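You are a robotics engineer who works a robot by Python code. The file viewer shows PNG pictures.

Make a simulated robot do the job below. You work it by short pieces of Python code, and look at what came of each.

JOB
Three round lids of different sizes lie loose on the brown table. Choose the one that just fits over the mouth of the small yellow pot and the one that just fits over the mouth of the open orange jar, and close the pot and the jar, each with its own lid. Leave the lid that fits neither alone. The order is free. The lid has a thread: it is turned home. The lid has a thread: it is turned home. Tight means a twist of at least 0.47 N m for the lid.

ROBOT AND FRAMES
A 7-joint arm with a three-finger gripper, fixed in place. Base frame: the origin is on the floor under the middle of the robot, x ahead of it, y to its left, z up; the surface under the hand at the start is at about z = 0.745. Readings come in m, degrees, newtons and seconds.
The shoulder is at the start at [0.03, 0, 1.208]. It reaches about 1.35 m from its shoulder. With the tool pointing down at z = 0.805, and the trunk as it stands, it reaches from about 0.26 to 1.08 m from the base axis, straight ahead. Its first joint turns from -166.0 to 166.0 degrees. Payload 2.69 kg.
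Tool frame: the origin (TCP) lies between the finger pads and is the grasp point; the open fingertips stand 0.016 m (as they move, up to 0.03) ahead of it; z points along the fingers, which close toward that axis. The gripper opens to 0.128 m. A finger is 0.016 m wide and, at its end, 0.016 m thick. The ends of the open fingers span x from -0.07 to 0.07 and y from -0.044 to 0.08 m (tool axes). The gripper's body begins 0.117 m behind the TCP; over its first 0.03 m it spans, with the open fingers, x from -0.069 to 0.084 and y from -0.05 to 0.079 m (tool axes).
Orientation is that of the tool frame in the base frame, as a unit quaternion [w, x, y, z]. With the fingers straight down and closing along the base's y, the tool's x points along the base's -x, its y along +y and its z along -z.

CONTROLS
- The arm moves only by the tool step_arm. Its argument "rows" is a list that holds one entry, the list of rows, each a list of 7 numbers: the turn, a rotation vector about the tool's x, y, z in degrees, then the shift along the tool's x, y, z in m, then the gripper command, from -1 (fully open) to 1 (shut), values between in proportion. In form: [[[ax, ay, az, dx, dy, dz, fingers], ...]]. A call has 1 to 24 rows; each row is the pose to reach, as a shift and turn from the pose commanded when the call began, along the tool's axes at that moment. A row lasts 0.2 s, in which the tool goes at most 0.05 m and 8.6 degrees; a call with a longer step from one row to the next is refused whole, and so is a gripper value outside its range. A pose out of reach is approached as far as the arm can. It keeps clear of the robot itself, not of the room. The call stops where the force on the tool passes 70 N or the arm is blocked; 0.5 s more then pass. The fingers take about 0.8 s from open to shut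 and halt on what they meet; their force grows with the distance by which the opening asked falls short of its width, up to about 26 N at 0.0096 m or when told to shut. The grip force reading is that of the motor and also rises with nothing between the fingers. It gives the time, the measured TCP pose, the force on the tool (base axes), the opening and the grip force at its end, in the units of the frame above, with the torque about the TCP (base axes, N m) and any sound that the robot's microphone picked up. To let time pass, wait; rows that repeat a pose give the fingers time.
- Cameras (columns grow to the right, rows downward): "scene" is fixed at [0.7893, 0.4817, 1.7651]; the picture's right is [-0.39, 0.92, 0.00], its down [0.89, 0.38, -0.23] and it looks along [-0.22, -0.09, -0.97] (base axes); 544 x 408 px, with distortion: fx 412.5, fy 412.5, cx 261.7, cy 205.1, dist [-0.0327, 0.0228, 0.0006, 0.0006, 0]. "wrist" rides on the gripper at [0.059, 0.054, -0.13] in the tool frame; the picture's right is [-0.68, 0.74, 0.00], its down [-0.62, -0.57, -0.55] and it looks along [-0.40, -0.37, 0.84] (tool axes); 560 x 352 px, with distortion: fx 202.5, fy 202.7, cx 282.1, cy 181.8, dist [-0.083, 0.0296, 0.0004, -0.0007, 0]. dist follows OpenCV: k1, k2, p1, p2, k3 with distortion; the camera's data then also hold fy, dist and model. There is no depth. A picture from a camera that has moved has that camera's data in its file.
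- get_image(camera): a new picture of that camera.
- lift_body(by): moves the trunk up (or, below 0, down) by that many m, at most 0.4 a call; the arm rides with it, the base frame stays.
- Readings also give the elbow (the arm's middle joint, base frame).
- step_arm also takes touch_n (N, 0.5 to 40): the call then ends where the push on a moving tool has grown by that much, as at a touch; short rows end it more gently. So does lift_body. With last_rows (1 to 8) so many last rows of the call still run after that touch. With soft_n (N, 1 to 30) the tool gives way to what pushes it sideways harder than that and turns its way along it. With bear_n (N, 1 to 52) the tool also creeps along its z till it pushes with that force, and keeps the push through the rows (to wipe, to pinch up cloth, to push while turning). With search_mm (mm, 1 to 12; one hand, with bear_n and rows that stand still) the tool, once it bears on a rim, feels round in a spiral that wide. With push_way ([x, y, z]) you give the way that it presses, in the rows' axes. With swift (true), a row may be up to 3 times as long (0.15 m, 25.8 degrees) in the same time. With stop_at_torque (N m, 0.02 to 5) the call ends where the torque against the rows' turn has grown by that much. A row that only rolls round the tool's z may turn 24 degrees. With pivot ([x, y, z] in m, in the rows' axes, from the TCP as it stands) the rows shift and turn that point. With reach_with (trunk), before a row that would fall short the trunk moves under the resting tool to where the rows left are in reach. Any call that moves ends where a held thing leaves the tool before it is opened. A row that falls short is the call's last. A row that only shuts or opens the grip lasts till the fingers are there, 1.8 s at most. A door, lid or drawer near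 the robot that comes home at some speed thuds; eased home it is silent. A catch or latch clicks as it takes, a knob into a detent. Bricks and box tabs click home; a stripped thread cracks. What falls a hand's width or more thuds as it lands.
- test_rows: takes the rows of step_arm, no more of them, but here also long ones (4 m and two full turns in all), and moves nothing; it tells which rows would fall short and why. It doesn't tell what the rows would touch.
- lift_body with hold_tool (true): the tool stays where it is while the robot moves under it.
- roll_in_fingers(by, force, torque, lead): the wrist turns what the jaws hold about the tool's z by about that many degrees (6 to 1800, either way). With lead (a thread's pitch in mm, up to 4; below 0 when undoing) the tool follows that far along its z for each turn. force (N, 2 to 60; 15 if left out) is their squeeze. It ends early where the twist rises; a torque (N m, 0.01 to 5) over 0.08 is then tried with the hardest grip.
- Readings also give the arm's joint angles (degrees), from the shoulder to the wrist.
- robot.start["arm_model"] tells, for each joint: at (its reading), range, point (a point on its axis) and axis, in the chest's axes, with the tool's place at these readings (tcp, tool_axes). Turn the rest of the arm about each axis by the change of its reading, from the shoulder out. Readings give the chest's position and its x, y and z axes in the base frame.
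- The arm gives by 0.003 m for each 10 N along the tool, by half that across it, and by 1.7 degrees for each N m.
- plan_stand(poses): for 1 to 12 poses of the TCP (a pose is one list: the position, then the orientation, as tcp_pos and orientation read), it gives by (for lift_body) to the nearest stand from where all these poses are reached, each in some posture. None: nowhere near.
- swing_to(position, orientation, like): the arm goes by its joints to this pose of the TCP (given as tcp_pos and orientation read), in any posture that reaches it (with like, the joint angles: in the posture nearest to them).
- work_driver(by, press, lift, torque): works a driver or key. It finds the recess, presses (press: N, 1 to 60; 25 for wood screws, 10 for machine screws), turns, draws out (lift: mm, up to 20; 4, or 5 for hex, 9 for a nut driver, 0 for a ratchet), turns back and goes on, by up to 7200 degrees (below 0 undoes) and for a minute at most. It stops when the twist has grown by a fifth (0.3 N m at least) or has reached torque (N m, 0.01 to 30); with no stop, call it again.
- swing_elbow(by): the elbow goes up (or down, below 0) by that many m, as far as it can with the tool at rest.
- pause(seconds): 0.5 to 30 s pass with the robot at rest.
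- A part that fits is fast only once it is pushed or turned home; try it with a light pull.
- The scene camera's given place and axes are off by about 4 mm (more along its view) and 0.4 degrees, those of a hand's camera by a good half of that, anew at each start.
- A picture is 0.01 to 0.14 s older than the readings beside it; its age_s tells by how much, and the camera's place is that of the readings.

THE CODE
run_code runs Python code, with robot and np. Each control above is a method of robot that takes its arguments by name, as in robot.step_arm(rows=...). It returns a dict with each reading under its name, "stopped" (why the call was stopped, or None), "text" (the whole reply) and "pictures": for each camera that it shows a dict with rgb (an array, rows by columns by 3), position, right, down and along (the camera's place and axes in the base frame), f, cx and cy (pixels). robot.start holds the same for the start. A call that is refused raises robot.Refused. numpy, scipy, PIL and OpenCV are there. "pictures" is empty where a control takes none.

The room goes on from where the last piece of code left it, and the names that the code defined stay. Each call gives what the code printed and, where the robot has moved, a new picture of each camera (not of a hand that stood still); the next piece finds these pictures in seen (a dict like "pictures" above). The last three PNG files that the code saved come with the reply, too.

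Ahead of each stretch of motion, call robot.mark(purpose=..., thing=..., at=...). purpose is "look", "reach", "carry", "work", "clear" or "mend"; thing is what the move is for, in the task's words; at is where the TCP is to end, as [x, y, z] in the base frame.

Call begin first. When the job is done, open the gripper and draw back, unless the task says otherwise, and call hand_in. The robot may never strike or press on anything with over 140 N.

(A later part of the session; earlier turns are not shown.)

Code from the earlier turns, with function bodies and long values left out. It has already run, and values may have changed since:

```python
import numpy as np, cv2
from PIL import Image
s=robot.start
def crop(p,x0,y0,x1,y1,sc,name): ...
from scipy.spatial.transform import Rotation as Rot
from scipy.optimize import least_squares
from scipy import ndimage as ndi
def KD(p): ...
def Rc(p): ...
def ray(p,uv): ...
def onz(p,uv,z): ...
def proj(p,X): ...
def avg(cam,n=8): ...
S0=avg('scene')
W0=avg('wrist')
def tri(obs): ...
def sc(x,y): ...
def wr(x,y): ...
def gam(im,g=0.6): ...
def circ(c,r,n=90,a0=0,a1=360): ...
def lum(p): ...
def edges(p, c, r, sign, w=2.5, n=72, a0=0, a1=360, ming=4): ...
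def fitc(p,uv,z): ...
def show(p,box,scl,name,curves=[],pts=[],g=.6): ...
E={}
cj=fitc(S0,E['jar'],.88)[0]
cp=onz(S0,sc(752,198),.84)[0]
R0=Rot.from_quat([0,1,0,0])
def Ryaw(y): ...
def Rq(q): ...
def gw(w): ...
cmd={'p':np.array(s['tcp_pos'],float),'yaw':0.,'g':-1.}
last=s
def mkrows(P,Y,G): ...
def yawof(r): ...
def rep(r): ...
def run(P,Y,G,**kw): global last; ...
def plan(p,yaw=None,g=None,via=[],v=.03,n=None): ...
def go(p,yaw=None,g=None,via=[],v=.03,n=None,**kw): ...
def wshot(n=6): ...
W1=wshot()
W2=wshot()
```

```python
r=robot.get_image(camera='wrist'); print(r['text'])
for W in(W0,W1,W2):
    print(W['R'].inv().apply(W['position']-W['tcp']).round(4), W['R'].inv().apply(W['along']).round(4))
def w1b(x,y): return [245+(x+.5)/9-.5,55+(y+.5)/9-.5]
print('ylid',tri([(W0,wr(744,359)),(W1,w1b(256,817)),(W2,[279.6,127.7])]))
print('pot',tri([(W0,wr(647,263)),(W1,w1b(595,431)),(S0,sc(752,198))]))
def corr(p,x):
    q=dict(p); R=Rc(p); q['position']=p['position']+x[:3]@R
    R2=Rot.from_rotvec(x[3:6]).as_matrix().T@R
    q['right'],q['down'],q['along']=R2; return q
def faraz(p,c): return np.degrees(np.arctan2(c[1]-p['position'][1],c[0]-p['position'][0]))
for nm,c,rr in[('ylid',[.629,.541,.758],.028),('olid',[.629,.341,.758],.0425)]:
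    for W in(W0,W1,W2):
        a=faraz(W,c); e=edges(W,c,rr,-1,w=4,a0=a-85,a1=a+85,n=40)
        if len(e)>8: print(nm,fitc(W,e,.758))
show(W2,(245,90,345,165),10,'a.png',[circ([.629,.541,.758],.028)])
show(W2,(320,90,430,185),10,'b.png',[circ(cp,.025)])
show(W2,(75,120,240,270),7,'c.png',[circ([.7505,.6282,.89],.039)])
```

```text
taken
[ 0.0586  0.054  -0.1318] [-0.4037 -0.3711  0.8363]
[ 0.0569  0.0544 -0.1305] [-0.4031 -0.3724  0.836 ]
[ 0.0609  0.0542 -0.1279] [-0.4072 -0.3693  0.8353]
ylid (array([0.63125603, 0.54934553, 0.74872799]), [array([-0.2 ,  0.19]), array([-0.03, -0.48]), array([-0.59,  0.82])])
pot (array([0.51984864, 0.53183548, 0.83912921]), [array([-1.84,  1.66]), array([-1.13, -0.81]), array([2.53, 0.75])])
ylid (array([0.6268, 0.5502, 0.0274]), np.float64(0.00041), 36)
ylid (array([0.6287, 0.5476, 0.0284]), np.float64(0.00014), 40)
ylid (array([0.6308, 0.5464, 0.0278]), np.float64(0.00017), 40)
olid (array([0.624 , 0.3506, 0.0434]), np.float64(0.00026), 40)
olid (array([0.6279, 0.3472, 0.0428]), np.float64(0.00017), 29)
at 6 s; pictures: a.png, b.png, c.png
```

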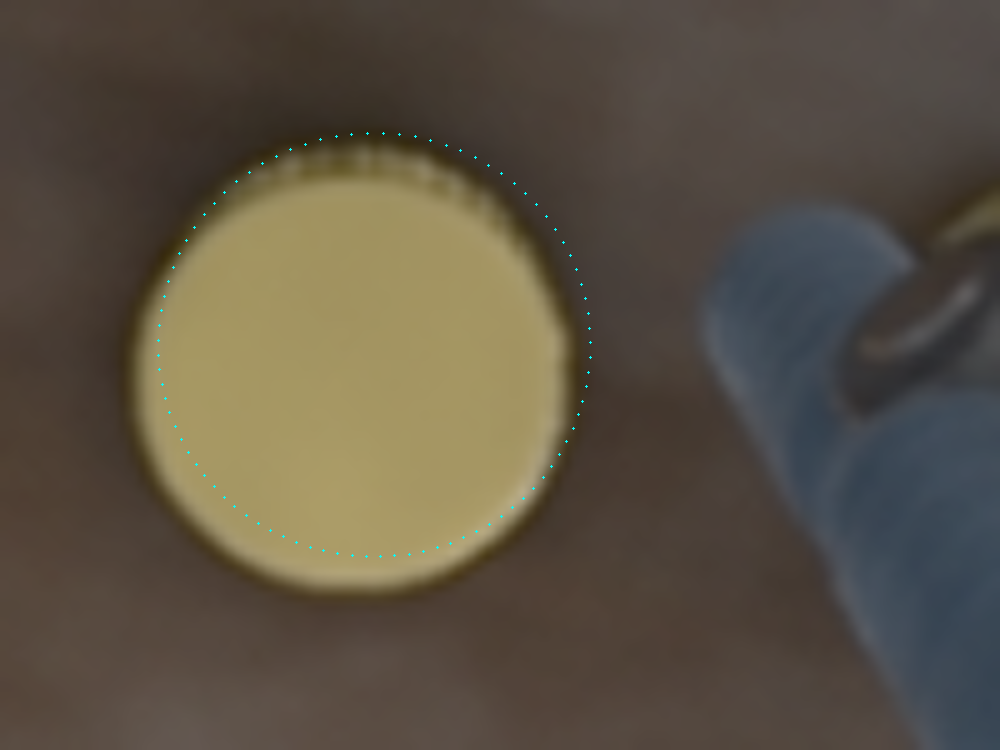

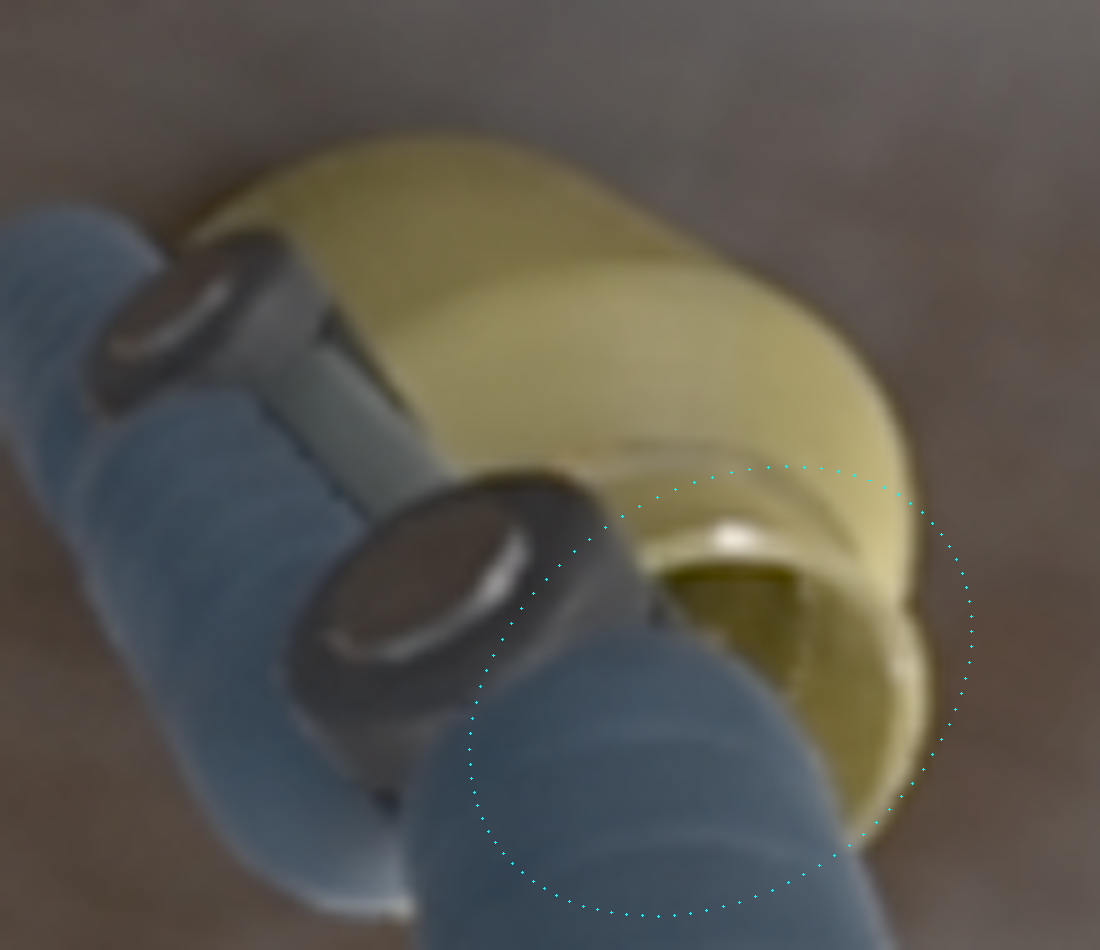

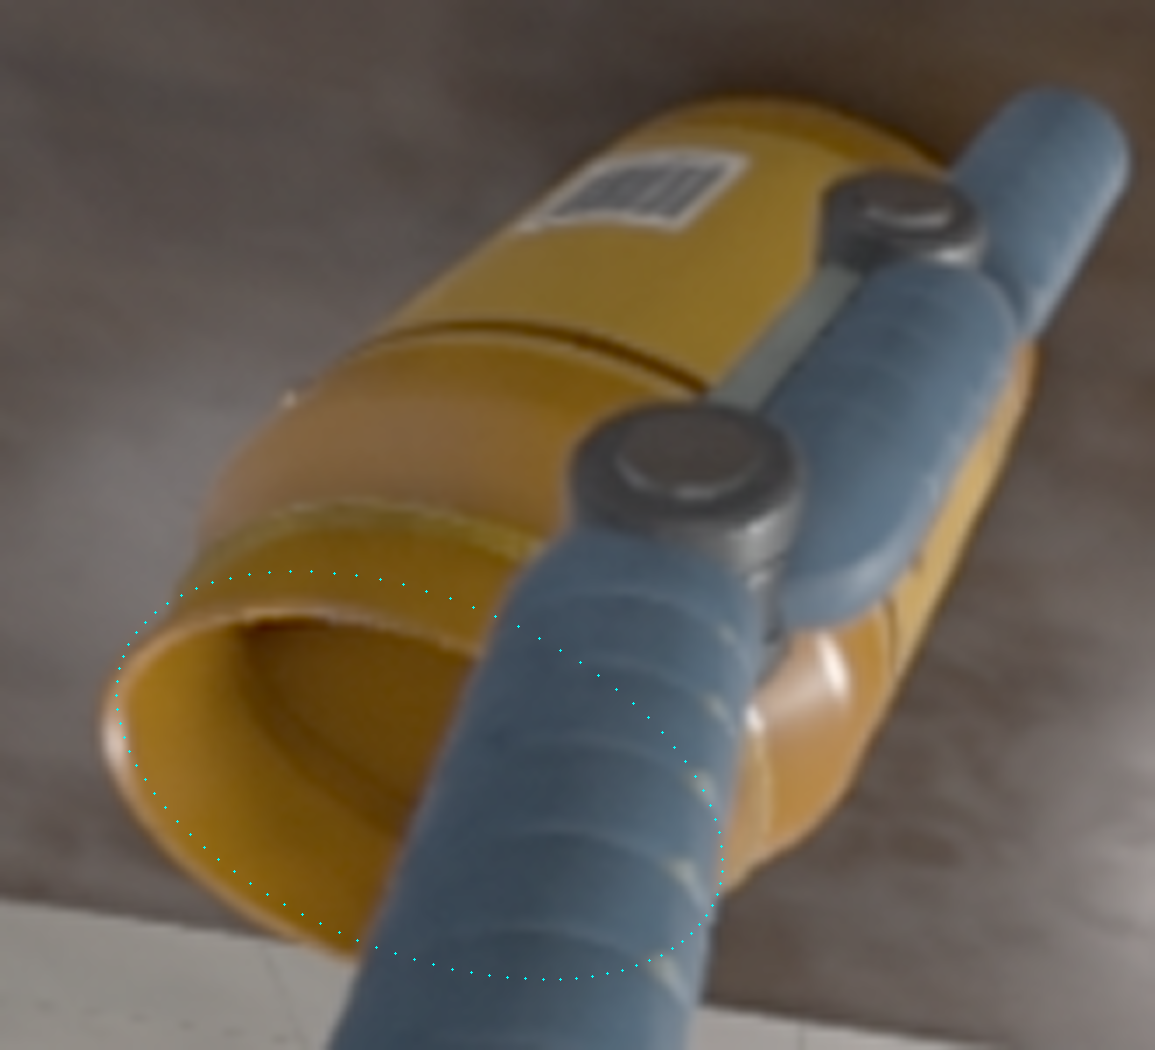

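```python
camT=np.array([.0588,.0538,-.1304]); RcT=R0.inv().apply(Rc(W0))
def camtcp(W):
    R=Rot.from_matrix(Rc(W).T@RcT); M=(R*R0.inv()).as_matrix()
    return (W['position']-R.apply(camT)).round(4),np.degrees(np.arctan2(M[1,0],M[0,0])).round(2),np.degrees(R.apply([0,0,1])[:2]).round(2)
for W in(W0,W1,W2): print(camtcp(W),W['tcp'])
PAR=dict(yx=.630,yy=.547,yz=.758,yr=.028,ox=.628,oy=.347,oz=.758,orr=.0425,px=.520,py=.533,pz=.84,pri=.023,pro=.0255,jx=.751,jy=.635,jz=.89,jri=.037,jro=.0395,tz=.745,pbr=.041,pbz=.81,gx=.628,gy=.147,gz=.755,gr=.0755)
for i in range(6): PAR['w%d'%i]=0.;PAR['s%d'%i]=0.
CIR=dict(ytop=('yx','yy','yz','yr'),ybot=('yx','yy','tz','yr'),otop=('ox','oy','oz','orr'),obot=('ox','oy','tz','orr'),pin=('px','py','pz','pri'),pout=('px','py','pz','pro'),jin=('jx','jy','jz','jri'),jout=('jx','jy','jz','jro'),psh=('px','py','pbz','pbr'),gtop=('gx','gy','gz','gr'))
V=dict(S0=S0,W0=W0,W1=W1,W2=W2)
def cam(v,P):
    k='s' if v[0]=='S' else 'w'
    x=np.array([P[k+str(i)] for i in range(6)])
    if v+'_0' in P: x=x+np.array([P[v+'_%d'%i] for i in range(6)])
    return corr(V[v],x)
def notfinger(p,uv):
    if len(uv)==0: return uv
    im=p['f32']; m=(im[...,2]>im[...,0]*1.15+4); m=ndi.binary_dilation(ndi.binary_opening(m),iterations=4)
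    return uv[~m[uv[:,1].round().astype(int),uv[:,0].round().astype(int)]]
# (view,circle,sign,centre angle rel. far side, half span)
OB=[('S0','ytop',-1,0,180),('S0','otop',-1,0,180),('S0','jin',1,0,180),('S0','pin',1,180,180),('S0','psh',-1,0,80),
    ('W0','ytop',-1,0,80),('W0','otop',-1,0,80),('W0','obot',-1,180,70),('W0','pin',1,180,70),
    ('W1','ytop',-1,0,80),('W1','ybot',-1,180,70),('W1','otop',-1,0,80),('W1','obot',-1,180,70),('W1','pin',1,0,180),('W1','psh',-1,0,110),('W1','jin',1,180,55),('W1','jout',-1,0,80),
    ('W2','ytop',-1,0,90),('W2','ybot',-1,180,60),('W2','pin',1,180,60),('W2','pout',-1,0,90),('W2','jin',1,180,55),('W2','jout',-1,0,90)]
def collect(P,w):
    D=[]
    for v,c,sg,a,h in OB:
        if 'spl' not in V[v]: V[v]['spl']=ndi.spline_filter(lum(V[v]))
        p=cam(v,P); x,y,z,r=[P[k] for k in CIR[c]]; f=faraz(p,[x,y])+a
        e=edges(p,[x,y,z],r,sg,w=w,a0=f-h,a1=f+h,n=int(h/3))
        if v[0]=='W': e=notfinger(p,e)
        if len(e)>3: D.append((v,c,e))
    return D
def resid(P,v,c,e):
    p=cam(v,P); x,y,z,r=[P[k] for k in CIR[c]]
    f=lambda uv: np.linalg.norm(onz(p,uv,z)[:,:2]-[x,y],axis=1)-r
    d=f(e); g=np.hypot(f(e+[.1,0])-d,f(e+[0,.1])-d)/.1
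    return d/g
PRI={}
def bundle(P,D):
    P=dict(P)
    for v in V:
        if v[0]=='W':
            for i in range(6): P.setdefault(v+'_%d'%i,0.)
    ks=list(P); x0=np.array([P[k] for k in ks]); mu=x0.copy(); sg=np.full(len(ks),.03)
    for i,k in enumerate(ks):
        if k[-1].isdigit():
            j=int(k[-1]); mu[i]=0
            sg[i]=((.0025,.0045) if k[0]=='w' else (.005,.008) if k[0]=='s' else (.0005,.0015))[j//3]
        if k in PRI: mu[i],sg[i]=PRI[k]
    def F(x):
        Q=dict(zip(ks,x)); R=np.concatenate([resid(Q,*d) for d in D])/.5
        R=np.sign(R)*np.sqrt(.6**2*np.log1p((R/.6)**2))
        return np.r_[R,(x-mu)/sg]
    r=least_squares(F,x0,x_scale=.001,max_nfev=30); Q=dict(zip(ks,r.x)); sd=dict(zip(ks,np.sqrt(np.diag(np.linalg.inv(r.jac.T@r.jac)))))
    return Q,sd
def pr(P,sd,D):
    print('; '.join('%s %.4f(%.1f)'%(k,P[k],sd[k]*1e3) for k in P if '_' not in k))
    print('; '.join('%s %s n%d %.2f/%.2f'%(d[0],d[1],len(d[2]),resid(P,*d).mean(),resid(P,*d).std()) for d in D))
PAR['s0'],PAR['s1'],PAR['s2']=Rc(S0)@[0,.007,0]
PRI['tz']=(.745,.004)
for w in(3,1.5):
    D=collect(PAR,w); PAR,sd=bundle(PAR,D)
pr(PAR,sd,D)
def showv(v,box,scl,name):
    show(cam(v,PAR),box,scl,name,[circ([PAR[k] for k in CIR[c][:3]],PAR[CIR[c][3]]) for c in set(d[1] for d in D if d[0]==v)],[d[2] for d in D if d[0]==v])
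showv('W1',(135,35,350,285),5,'a.png');showv('W2',(80,90,430,270),4,'b.png')
```

```text
(array([0.4163, 0.4658, 1.0711]), np.float64(0.0), array([0., 0.])) [0.4161 0.4656 1.0697]
(array([0.5609, 0.5179, 0.9857]), np.float64(80.0), array([-0.09, -0.03])) [0.561  0.516  0.9855]
(array([0.6293, 0.5391, 0.886 ]), np.float64(144.95), array([-0.08,  0.02])) [0.6284 0.5405 0.8883]
yx 0.6295(0.7); yy 0.5494(0.7); yz 0.7557(2.5); yr 0.0281(0.2); ox 0.6287(1.0); oy 0.3478(1.1); oz 0.7549(2.6); orr 0.0429(0.3); px 0.5205(0.5); py 0.5348(0.6); pz 0.8410(2.3); pri 0.0224(0.1); pro 0.0248(0.6); jx 0.7525(1.1); jy 0.6369(1.1); jz 0.8906(2.2); jri 0.0372(0.2); jro 0.0399(0.6); tz 0.7401(2.5); pbr 0.0410(0.4); pbz 0.8071(2.9); gx 0.6280(30.0); gy 0.1470(30.0); gz 0.7550(30.0); gr 0.0755(30.0); w0 0.0005(0.8); s0 -0.0001(2.9); w1 0.0021(1.3); s1 0.0013(3.6); w2 0.0010(1.7); s2 -0.0068(3.6); w3 0.0020(1.9); s3 -0.0020(3.5); w4 0.0004(2.5); s4 0.0078(2.8); w5 0.0008(3.2); s5 0.0018(3.9)
S0 ytop n60 -0.04/0.11; S0 otop n60 -0.02/0.16; S0 jin n60 0.01/0.21; S0 pin n60 -0.05/0.23; S0 psh n26 -0.14/0.16; W0 ytop n20 0.01/0.09; W0 otop n26 -0.01/0.12; W0 obot n22 -0.13/0.36; W0 pin n15 0.03/0.10; W1 ytop n26 -0.03/0.11; W1 ybot n23 0.02/0.17; W1 otop n26 0.03/0.12; W1 obot n23 0.01/0.23; W1 pin n60 0.04/0.25; W1 psh n30 0.14/0.25; W1 jin n16 0.01/0.09; W1 jout n20 0.15/0.11; W2 ytop n30 0.03/0.12; W2 ybot n17 -0.15/0.41; W2 pin n7 0.05/0.18; W2 pout n10 -0.00/0.11; W2 jin n7 0.10/0.19; W2 jout n14 -0.14/0.24
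at 6 s; pictures: a.png, b.png
```

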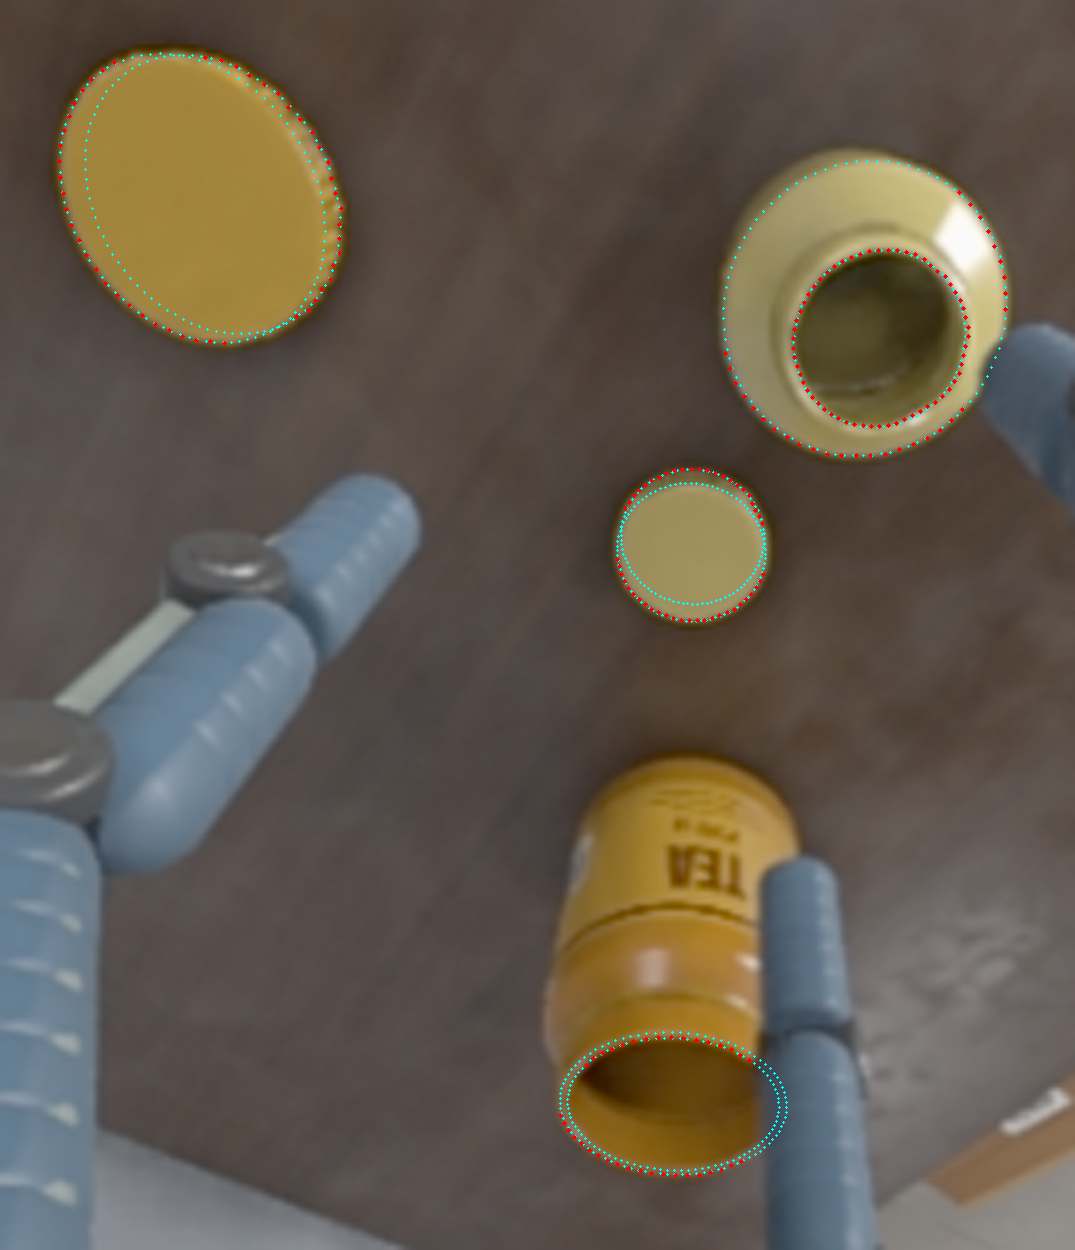

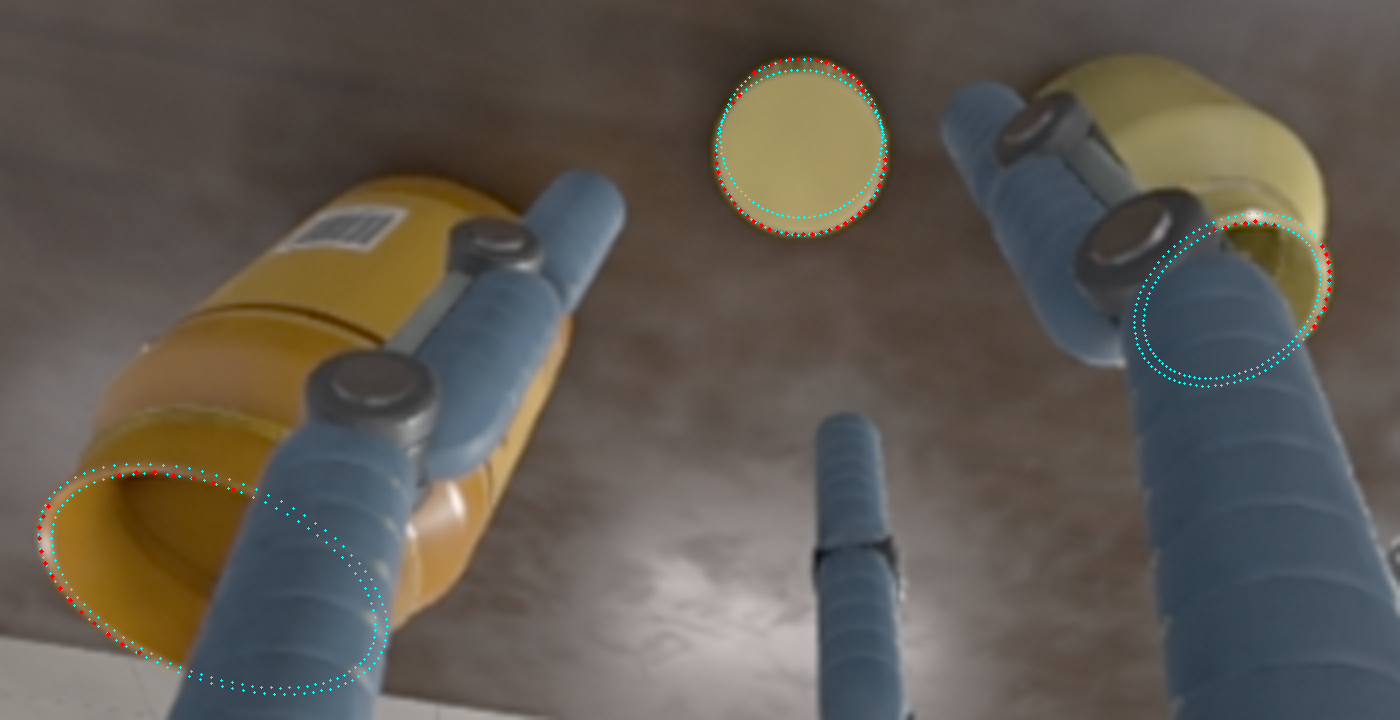

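```python
def tipz(v):
    p=cam(v,PAR) if v+'_0' in PAR else V[v]; im=p['f32']; b=(im[...,2]-im[...,0])
    col=b[150:240,284:300].max(1); i=np.argmax(col>col.max()*.5); u=284+b[150+i+3,284:300].argmax()
    R=Rot.from_matrix(Rc(V[v]).T@RcT); t=V[v]['position']-R.apply(camT)
    d=R.inv().apply(ray(p,[u,150+i-.5])[0]); o=R.inv().apply(p['position']-t); a=np.array([-.866,-.5,0])
    k=(p['w']/2+.002-o@a)/(d@a); return u,150+i,(o+k*d).round(4)
for v in('W0','W1','W2'): print(V[v]['w'],tipz(v))
go([.6295,.5494,.792],g=gw(.07),via=[[.6295,.5494,.85]],v=.022)
V['W3']=W3=wshot(); print(camtcp(W3))
OB+=[('W3','ytop',-1,0,90),('W3','ybot',-1,180,55)]
for w in(3,1.5):
    D=collect(PAR,w); PAR,sd=bundle(PAR,D)
pr(PAR,sd,D);print(tipz('W3'))
showv('W3',(180,70,400,240),5,'a.png')
```

```text
0.128 (np.int64(293), np.int64(220), array([-0.0555, -0.0358,  0.0179]))
0.1047 (np.int64(295), np.int64(207), array([-0.0479, -0.0257,  0.0252]))
0.079 (np.int64(296), np.int64(195), array([-0.0383, -0.0166,  0.0247]))
t 7.3 p [0.6293, 0.547, 0.7922] yaw 144.8 tilt [ 0.22 -0.07] F [0.2, 0.9, -0.1] T [-0.02, 0.02, 0.02] w 0.0717 gf 0.0 stop None j [-42.5, 43.6, 28.8, 70.0, -0.3, 37.6, -102.2]
   > joints allow a turn about the tool's z of: [270.0, -70.0]
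wrist noise 2.016065506465965
(array([0.6291, 0.5472, 0.7925]), np.float64(144.8), array([ 0.13, -0.11]))
yx 0.6290(0.6); yy 0.5495(0.6); yz 0.7563(2.3); yr 0.0281(0.2); ox 0.6283(1.0); oy 0.3483(0.9); oz 0.7556(2.4); orr 0.0428(0.2); px 0.5202(0.5); py 0.5349(0.5); pz 0.8414(2.2); pri 0.0224(0.1); pro 0.0248(0.6); jx 0.7519(1.0); jy 0.6368(1.0); jz 0.8910(2.1); jri 0.0371(0.2); jro 0.0399(0.6); tz 0.7410(2.4); pbr 0.0410(0.4); pbz 0.8076(2.7); gx 0.6280(30.0); gy 0.1470(30.0); gz 0.7550(30.0); gr 0.0755(30.0); w0 0.0006(0.8); s0 -0.0000(2.9); w1 0.0020(1.3); s1 0.0015(3.6); w2 0.0009(1.7); s2 -0.0053(3.3); w3 0.0018(1.9); s3 -0.0015(3.5); w4 0.0007(2.5); s4 0.0082(2.8); w5 0.0008(3.2); s5 0.0016(3.9)
S0 ytop n60 -0.04/0.11; S0 otop n60 -0.03/0.17; S0 jin n60 0.01/0.22; S0 pin n60 -0.05/0.24; S0 psh n26 -0.15/0.16; W0 ytop n20 0.03/0.10; W0 otop n26 -0.00/0.12; W0 obot n22 -0.10/0.33; W0 pin n15 0.03/0.09; W1 ytop n26 -0.03/0.10; W1 ybot n23 0.02/0.17; W1 otop n26 0.03/0.13; W1 obot n23 0.02/0.21; W1 pin n60 0.04/0.25; W1 psh n30 0.13/0.23; W1 jin n15 0.01/0.09; W1 jout n20 0.16/0.10; W2 ytop n30 0.01/0.11; W2 ybot n17 -0.14/0.41; W2 pin n7 0.05/0.12; W2 pout n12 0.11/0.39; W2 jin n7 0.13/0.21; W2 jout n14 -0.14/0.22; W3 ytop n30 0.01/0.09; W3 ybot n17 -0.01/0.22
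(np.int64(296), np.int64(191), array([-0.0356, -0.0141,  0.0282]))
at 7 s; pictures: scene, wrist, a.png
```

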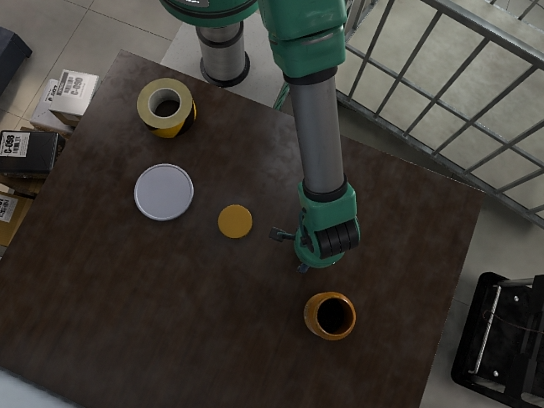

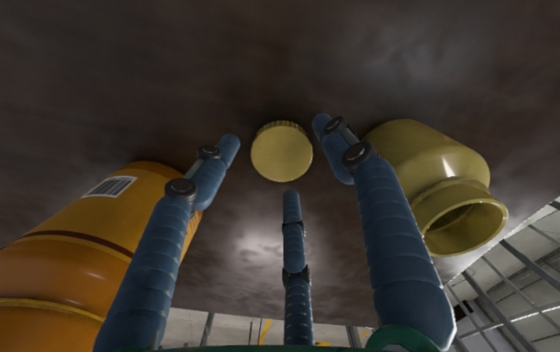

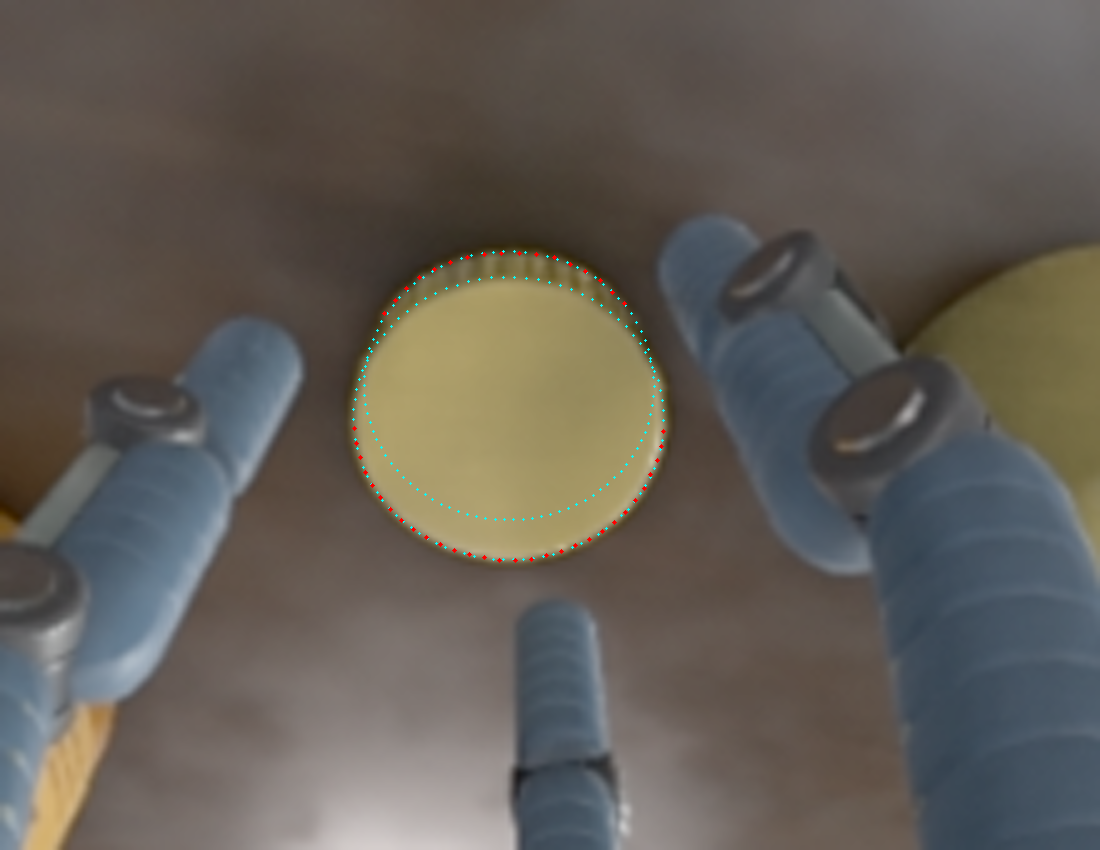

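```python
zs=[.787,.782,.778,.776,.774,.7725,.771,.7695,.768,.7665,.765,.7635]
P=[[.6294,.5505 if i==0 else .5515,z] for i,z in enumerate(zs)]
r=run(P,[145]*len(P),[cmd['g']]*len(P),touch_n=3)
def here():
    return camtcp(robot.get_image(camera='wrist')['pictures']['wrist'])
print(here())
```

```text
t 9.4 p [0.6293, 0.5508, 0.7735] yaw 145.0 tilt [ 0.11 -0.03] F [-0.3, 0.0, 1.6] T [0.05, 0.0, 0.0] w 0.0687 gf 0.1 stop stopped in row 8: the force on the tool changed by as much as was asked; the commanded pose now lies on the row's line, as far along as the tool got j [-42.7, 45.3, 28.9, 68.9, -0.1, 36.9, -102.1]
   > joints allow a turn about the tool's z of: [270.0, -70.0]
   > stopped in row 8: the force on the tool changed by as much as was asked; the commanded pose now lies on the row's line, as far along as the tool got
(array([0.6292, 0.5504, 0.7753]), np.float64(144.81), array([0.08, 0.01]))
at 9 s; pictures: scene, wrist
```

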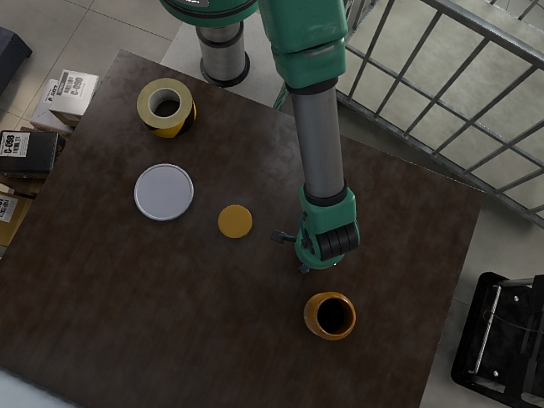

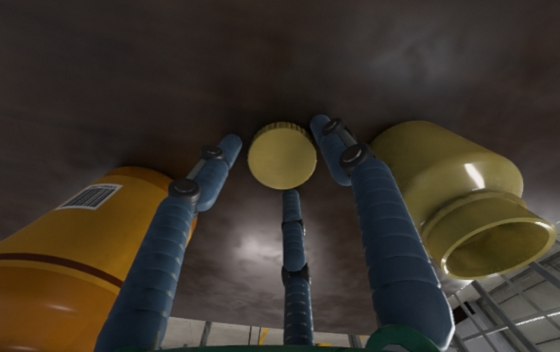

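```python
V['W4']=W4=wshot()
cmd['p']=np.array([.6294,.5515,.7745])
r=run([[.6294,.5512,.776]]*5,[145]*5,[gw(.064),gw(.055),gw(.045),1,1])
V['W5']=W5=wshot(); print(camtcp(W5))
PRI['tz']=(.745,.001)
OB+=[('W4','ytop',-1,0,90),('W4','ybot',-1,180,55),('W4','pout',-1,0,75),('W4','pin',1,180,55),('W3','pout',-1,0,75),('W3','pin',1,180,55)]
for w in(3,1.5):
    D=collect(PAR,w); PAR,sd=bundle(PAR,D)
pr(PAR,sd,D)
showv('W4',(400,150,560,300),6,'a.png')
show(cam('W5',PAR),(200,90,370,230),6,'b.png',[circ([PAR['yx'],PAR['yy'],PAR['yz']],PAR['yr'])])
```

```text
wrist noise 2.1553511389576965
t 10.9 p [0.6308, 0.5515, 0.7748] yaw 144.8 tilt [ 0.11 -0.03] F [-0.2, -0.4, -0.8] T [0.03, 0.0, 0.01] w 0.0543 gf 22.4 stop None j [-42.6, 45.2, 28.9, 68.9, 0.0, 37.0, -102.3]
   > mean force: [0.13, -0.23, 0.26]
   > joints allow a turn about the tool's z of: [270.0, -70.0]
wrist noise 5.51995903002717
(array([0.6298, 0.55  , 0.7755]), np.float64(144.84), array([-0.03,  0.02]))
yx 0.6285(0.5); yy 0.5494(0.6); yz 0.7592(1.1); yr 0.0280(0.1); ox 0.6277(0.9); oy 0.3493(0.8); oz 0.7590(1.3); orr 0.0426(0.2); px 0.5204(0.4); py 0.5351(0.5); pz 0.8440(1.1); pri 0.0223(0.1); pro 0.0250(0.2); jx 0.7508(0.8); jy 0.6365(1.0); jz 0.8932(1.2); jri 0.0369(0.2); jro 0.0395(0.5); tz 0.7446(0.9); pbr 0.0408(0.4); pbz 0.8098(2.0); gx 0.6280(30.0); gy 0.1470(30.0); gz 0.7550(30.0); gr 0.0755(30.0); w0 0.0016(0.7); s0 0.0020(2.8); w1 0.0035(0.9); s1 0.0021(3.5); w2 0.0003(1.1); s2 -0.0030(3.0); w3 0.0029(1.6); s3 -0.0003(3.4); w4 -0.0006(2.4); s4 0.0070(2.7); w5 -0.0002(3.1); s5 0.0024(3.9)
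S0 ytop n60 -0.06/0.11; S0 otop n60 -0.03/0.16; S0 jin n60 0.01/0.22; S0 pin n60 -0.08/0.24; S0 psh n26 -0.12/0.18; W0 ytop n20 0.04/0.11; W0 otop n26 -0.03/0.14; W0 obot n22 -0.09/0.34; W0 pin n15 0.03/0.13; W1 ytop n26 0.00/0.08; W1 ybot n23 0.03/0.18; W1 otop n26 0.04/0.12; W1 obot n23 0.02/0.21; W1 pin n60 -0.02/0.26; W1 psh n30 0.12/0.25; W1 jin n15 0.02/0.09; W1 jout n20 0.16/0.11; W2 ytop n30 0.01/0.12; W2 ybot n17 -0.15/0.44; W2 pin n7 0.10/0.17; W2 pout n11 0.06/0.43; W2 jin n7 0.07/0.17; W2 jout n14 -0.15/0.25; W3 ytop n30 0.00/0.10; W3 ybot n17 -0.06/0.21; W4 ytop n27 -0.01/0.09; W4 ybot n18 0.04/0.21; W4 pout n15 0.13/0.22; W4 pin n18 0.08/0.21; W3 pout n4 -0.08/0.22; W3 pin n16 0.04/0.17
at 11 s; pictures: scene, wrist, a.png, b.png
```

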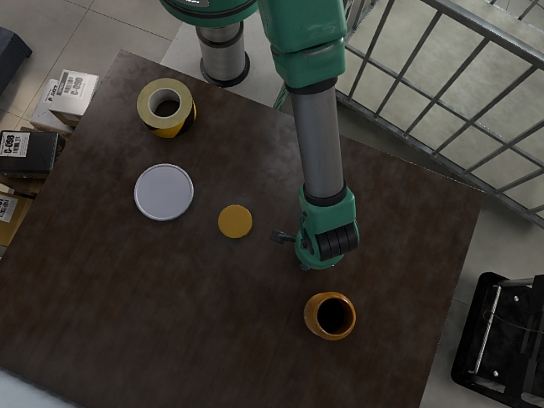

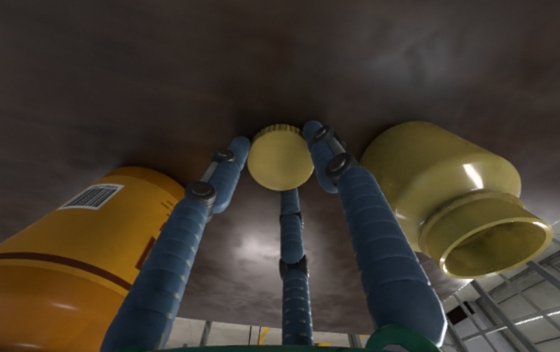

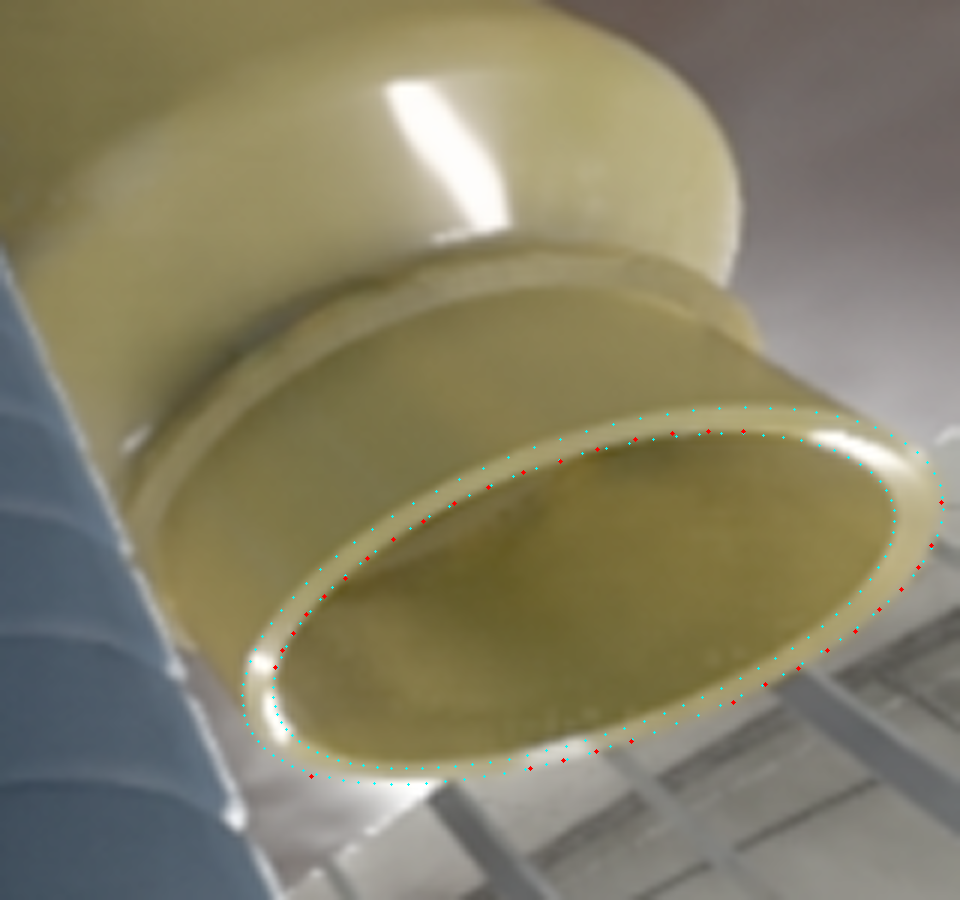

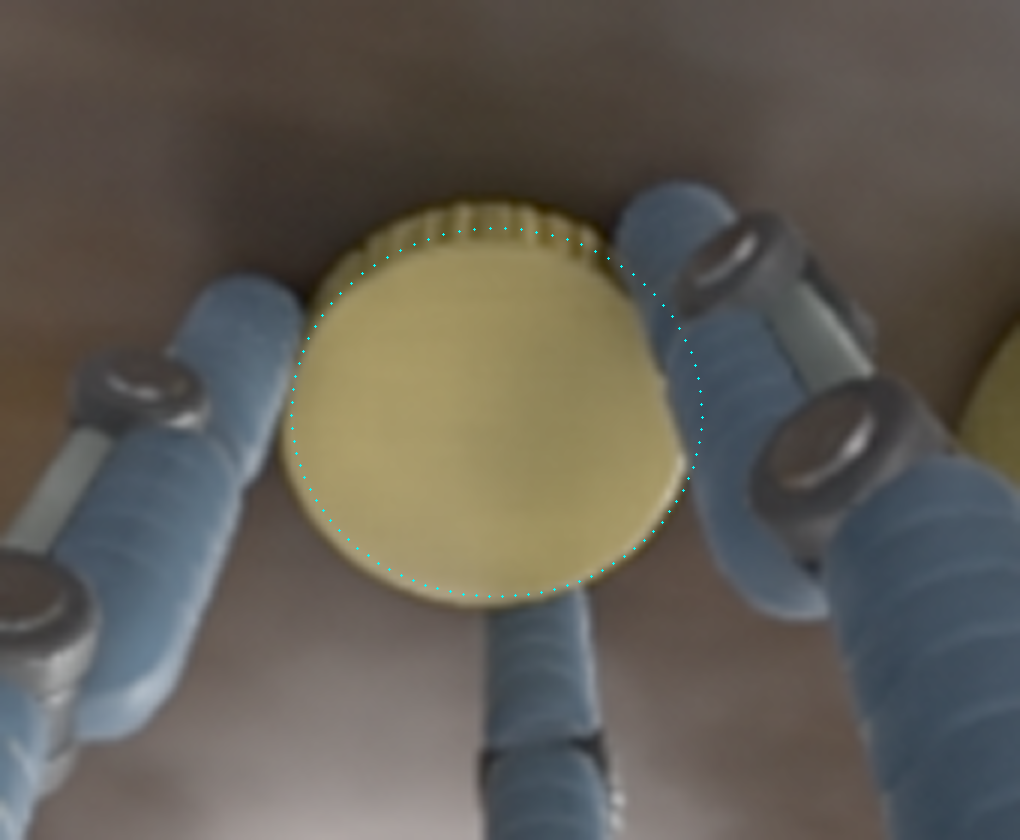

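```python
t5=camtcp(W5)[0]
PAR.update(hx=t5[0],hy=t5[1]); PRI['hx']=(t5[0],.0003);PRI['hy']=(t5[1],.0003); CIR['held']=('hx','hy','yz','yr'); CIR['heldb']=('hx','hy','tz','yr')
OB+=[('W5','held',-1,0,90),('W5','heldb',-1,180,40)]
for w in(2,1.5):
    D=collect(PAR,w); PAR,sd=bundle(PAR,D)
print({k:round(PAR[k],4) for k in('px','py','pz','hx','hy','jx','jy','jz')})
P,Y,G=plan([PAR['px'],PAR['py'],.893],yaw=205,via=[[.6294,.5512,.89],[.625,.55,.93],[.55,.54,.925]],n=14)
u=np.clip((np.arange(1,15)-3)/11,0,1); Y=145+60*(u-.3*np.sin(2*np.pi*u)/(2*np.pi))
d=np.hypot(P[:,0]-PAR['px'],P[:,1]-PAR['py']); print(np.c_[d,P[:,2]-.0305,Y].round(3))
assert all((d>.09)|(P[:,2]-.0305>.852))
robot.mark(purpose='carry',thing='the yellow lid onto the small yellow pot',at=[.5204,.5351,.868])
r=run(P,Y,G)
V['W6']=W6=wshot(); print(camtcp(W6))
t=camtcp(W6)[0]
show(cam('W6',PAR),(200,70,370,230),6,'b.png',[circ([t[0],t[1],t[2]-t5[2]+PAR['yz']],PAR['yr']),circ([PAR['px'],PAR['py'],PAR['pz']],PAR['pro']),circ([PAR['px'],PAR['py'],PAR['pbz']],PAR['pbr'])])
```

```text
{'px': np.float64(0.5204), 'py': np.float64(0.5349), 'pz': np.float64(0.8437), 'hx': np.float64(0.6298), 'hy': np.float64(0.5501), 'jx': np.float64(0.751), 'jy': np.float64(0.6359), 'jz': np.float64(0.8931)}
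[[1.10000e-01 7.59000e-01 1.45000e+02]
 [1.10000e-01 7.72000e-01 1.45000e+02]
 [1.10000e-01 7.87000e-01 1.45000e+02]
 [1.09000e-01 8.03000e-01 1.48906e+02]
 [1.07000e-01 8.21000e-01 1.53303e+02]
 [1.04000e-01 8.39000e-01 1.58528e+02]
 [9.70000e-02 8.58000e-01 1.64653e+02]
 [8.60000e-02 8.73000e-01 1.71466e+02]
 [7.00000e-02 8.82000e-01 1.78534e+02]
 [5.20000e-02 8.84000e-01 1.85347e+02]
 [3.60000e-02 8.82000e-01 1.91472e+02]
 [2.20000e-02 8.78000e-01 1.96697e+02]
 [1.00000e-02 8.71000e-01 2.01094e+02]
 [0.00000e+00 8.62000e-01 2.05000e+02]]
t 14.2 p [0.5227, 0.5362, 0.8922] yaw 205.2 tilt [-0.14  0.09] F [-0.2, 0.6, 0.9] T [-0.01, 0.0, -0.01] w 0.0543 gf 22.9 stop None j [-47.4, 27.6, 31.7, 84.1, 0.4, 36.5, -158.0]
   > joints allow a turn about the tool's z of: [330.0, -10.0]
wrist noise 3.2421275083185197
(array([0.5215, 0.5354, 0.8916]), np.float64(-154.81), array([-0.19,  0.2 ]))
at 14 s; pictures: scene, wrist, b.png
```

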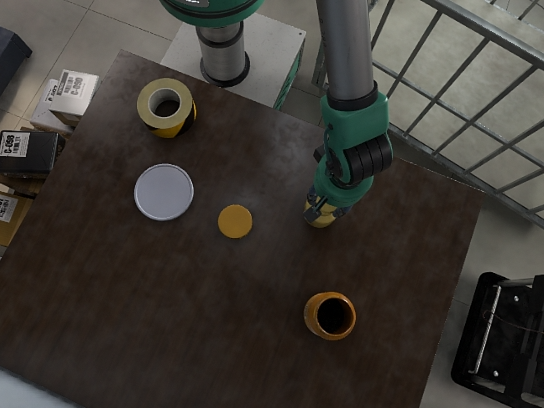

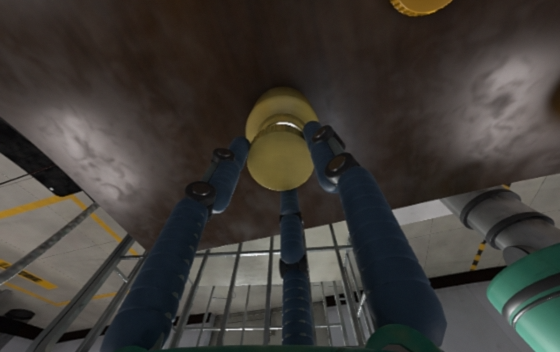

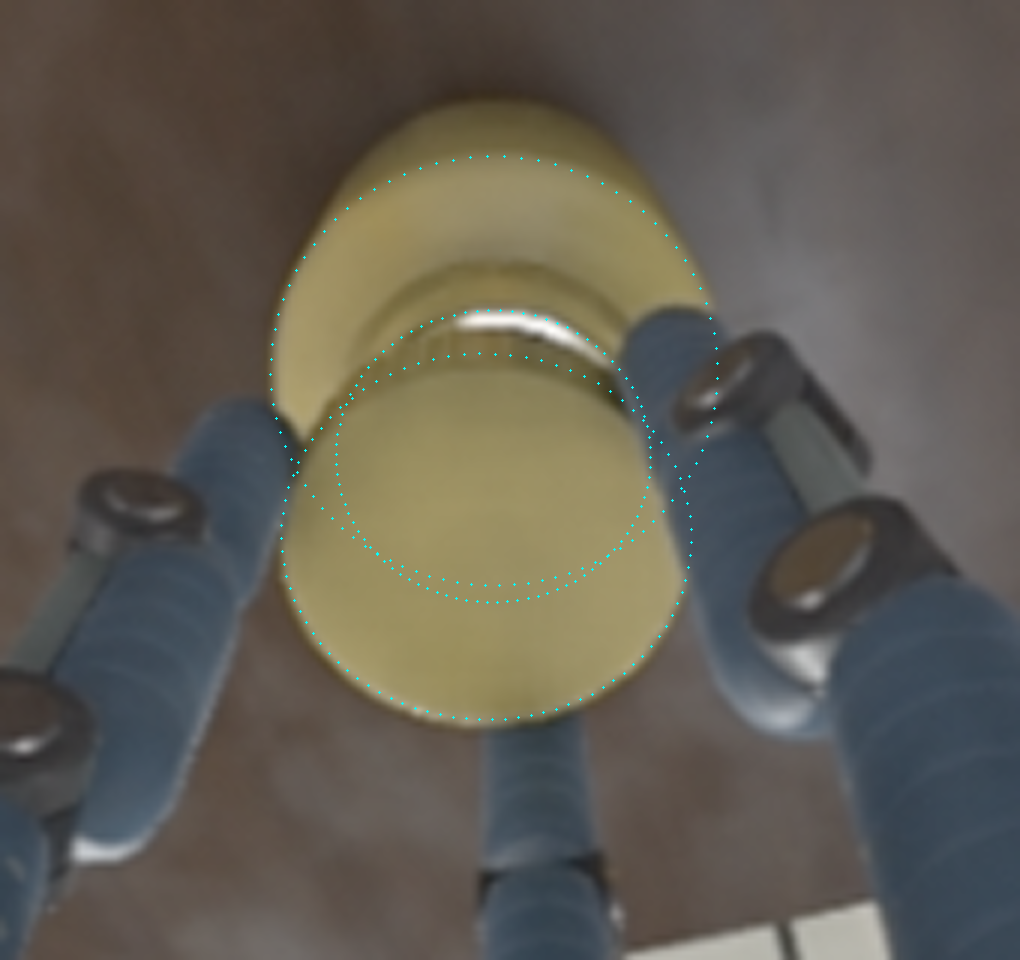

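```python
zs=[.888,.883,.879,.8765,.8745,.8725,.871,.8695,.868,.8665,.865,.8635,.862,.8605,.859]
P=[[.5198,.5346,z] for z in zs]
r=run(P,[205]*len(P),[1]*len(P),touch_n=4)
print(here())
```

```text
t 16.2 p [0.5211, 0.535, 0.872] yaw 205.1 tilt [-0.14  0.09] F [-0.2, 0.3, 1.4] T [-0.05, -0.03, 0.0] w 0.0543 gf 22.9 stop stopped in row 8: the force on the tool changed by as much as was asked; the commanded pose now lies on the row's line, as far along as the tool got j [-47.4, 28.8, 32.3, 83.7, 0.3, 35.1, -157.9]
   > joints allow a turn about the tool's z of: [330.0, -10.0]
   > stopped in row 8: the force on the tool changed by as much as was asked; the commanded pose now lies on the row's line, as far along as the tool got
(array([0.5203, 0.5335, 0.8718]), np.float64(-155.05), array([-0.17,  0.09]))
at 16 s; pictures: scene, wrist
```

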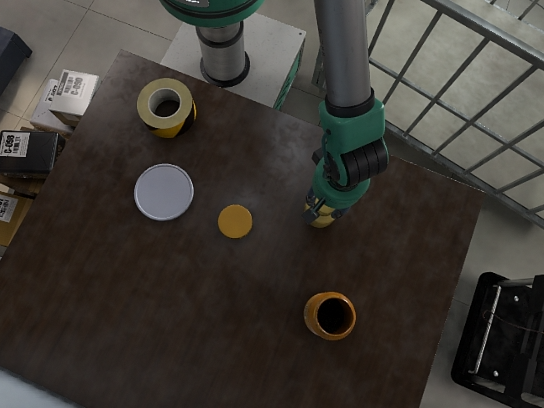

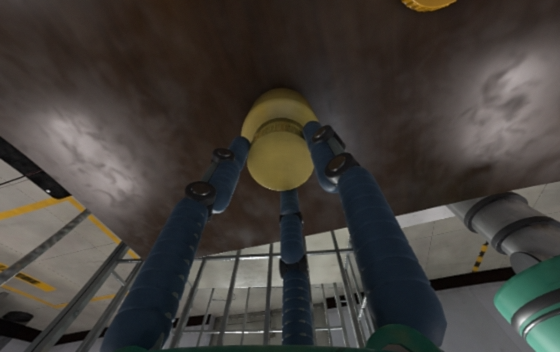

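```python
V['W7']=W7=wshot(10); t=camtcp(W7)[0]
show(cam('W7',PAR),(225,75,335,200),9,'b.png',[circ([t[0],t[1],t[2]-t5[2]+PAR['yz']],PAR['yr']),circ([PAR['px'],PAR['py'],PAR['pbz']],PAR['pbr'])])
show(cam('W7',PAR),(235,95,325,155),12,'a.png')
show(cam('W4',PAR),(400,150,560,300),6,'c.png',[circ([PAR['px'],PAR['py'],PAR['pz']-h],PAR['pro']) for h in(0,.01,.015)])
```

```text
wrist noise 3.097242884991407
at 16 s; pictures: b.png, a.png, c.png
```

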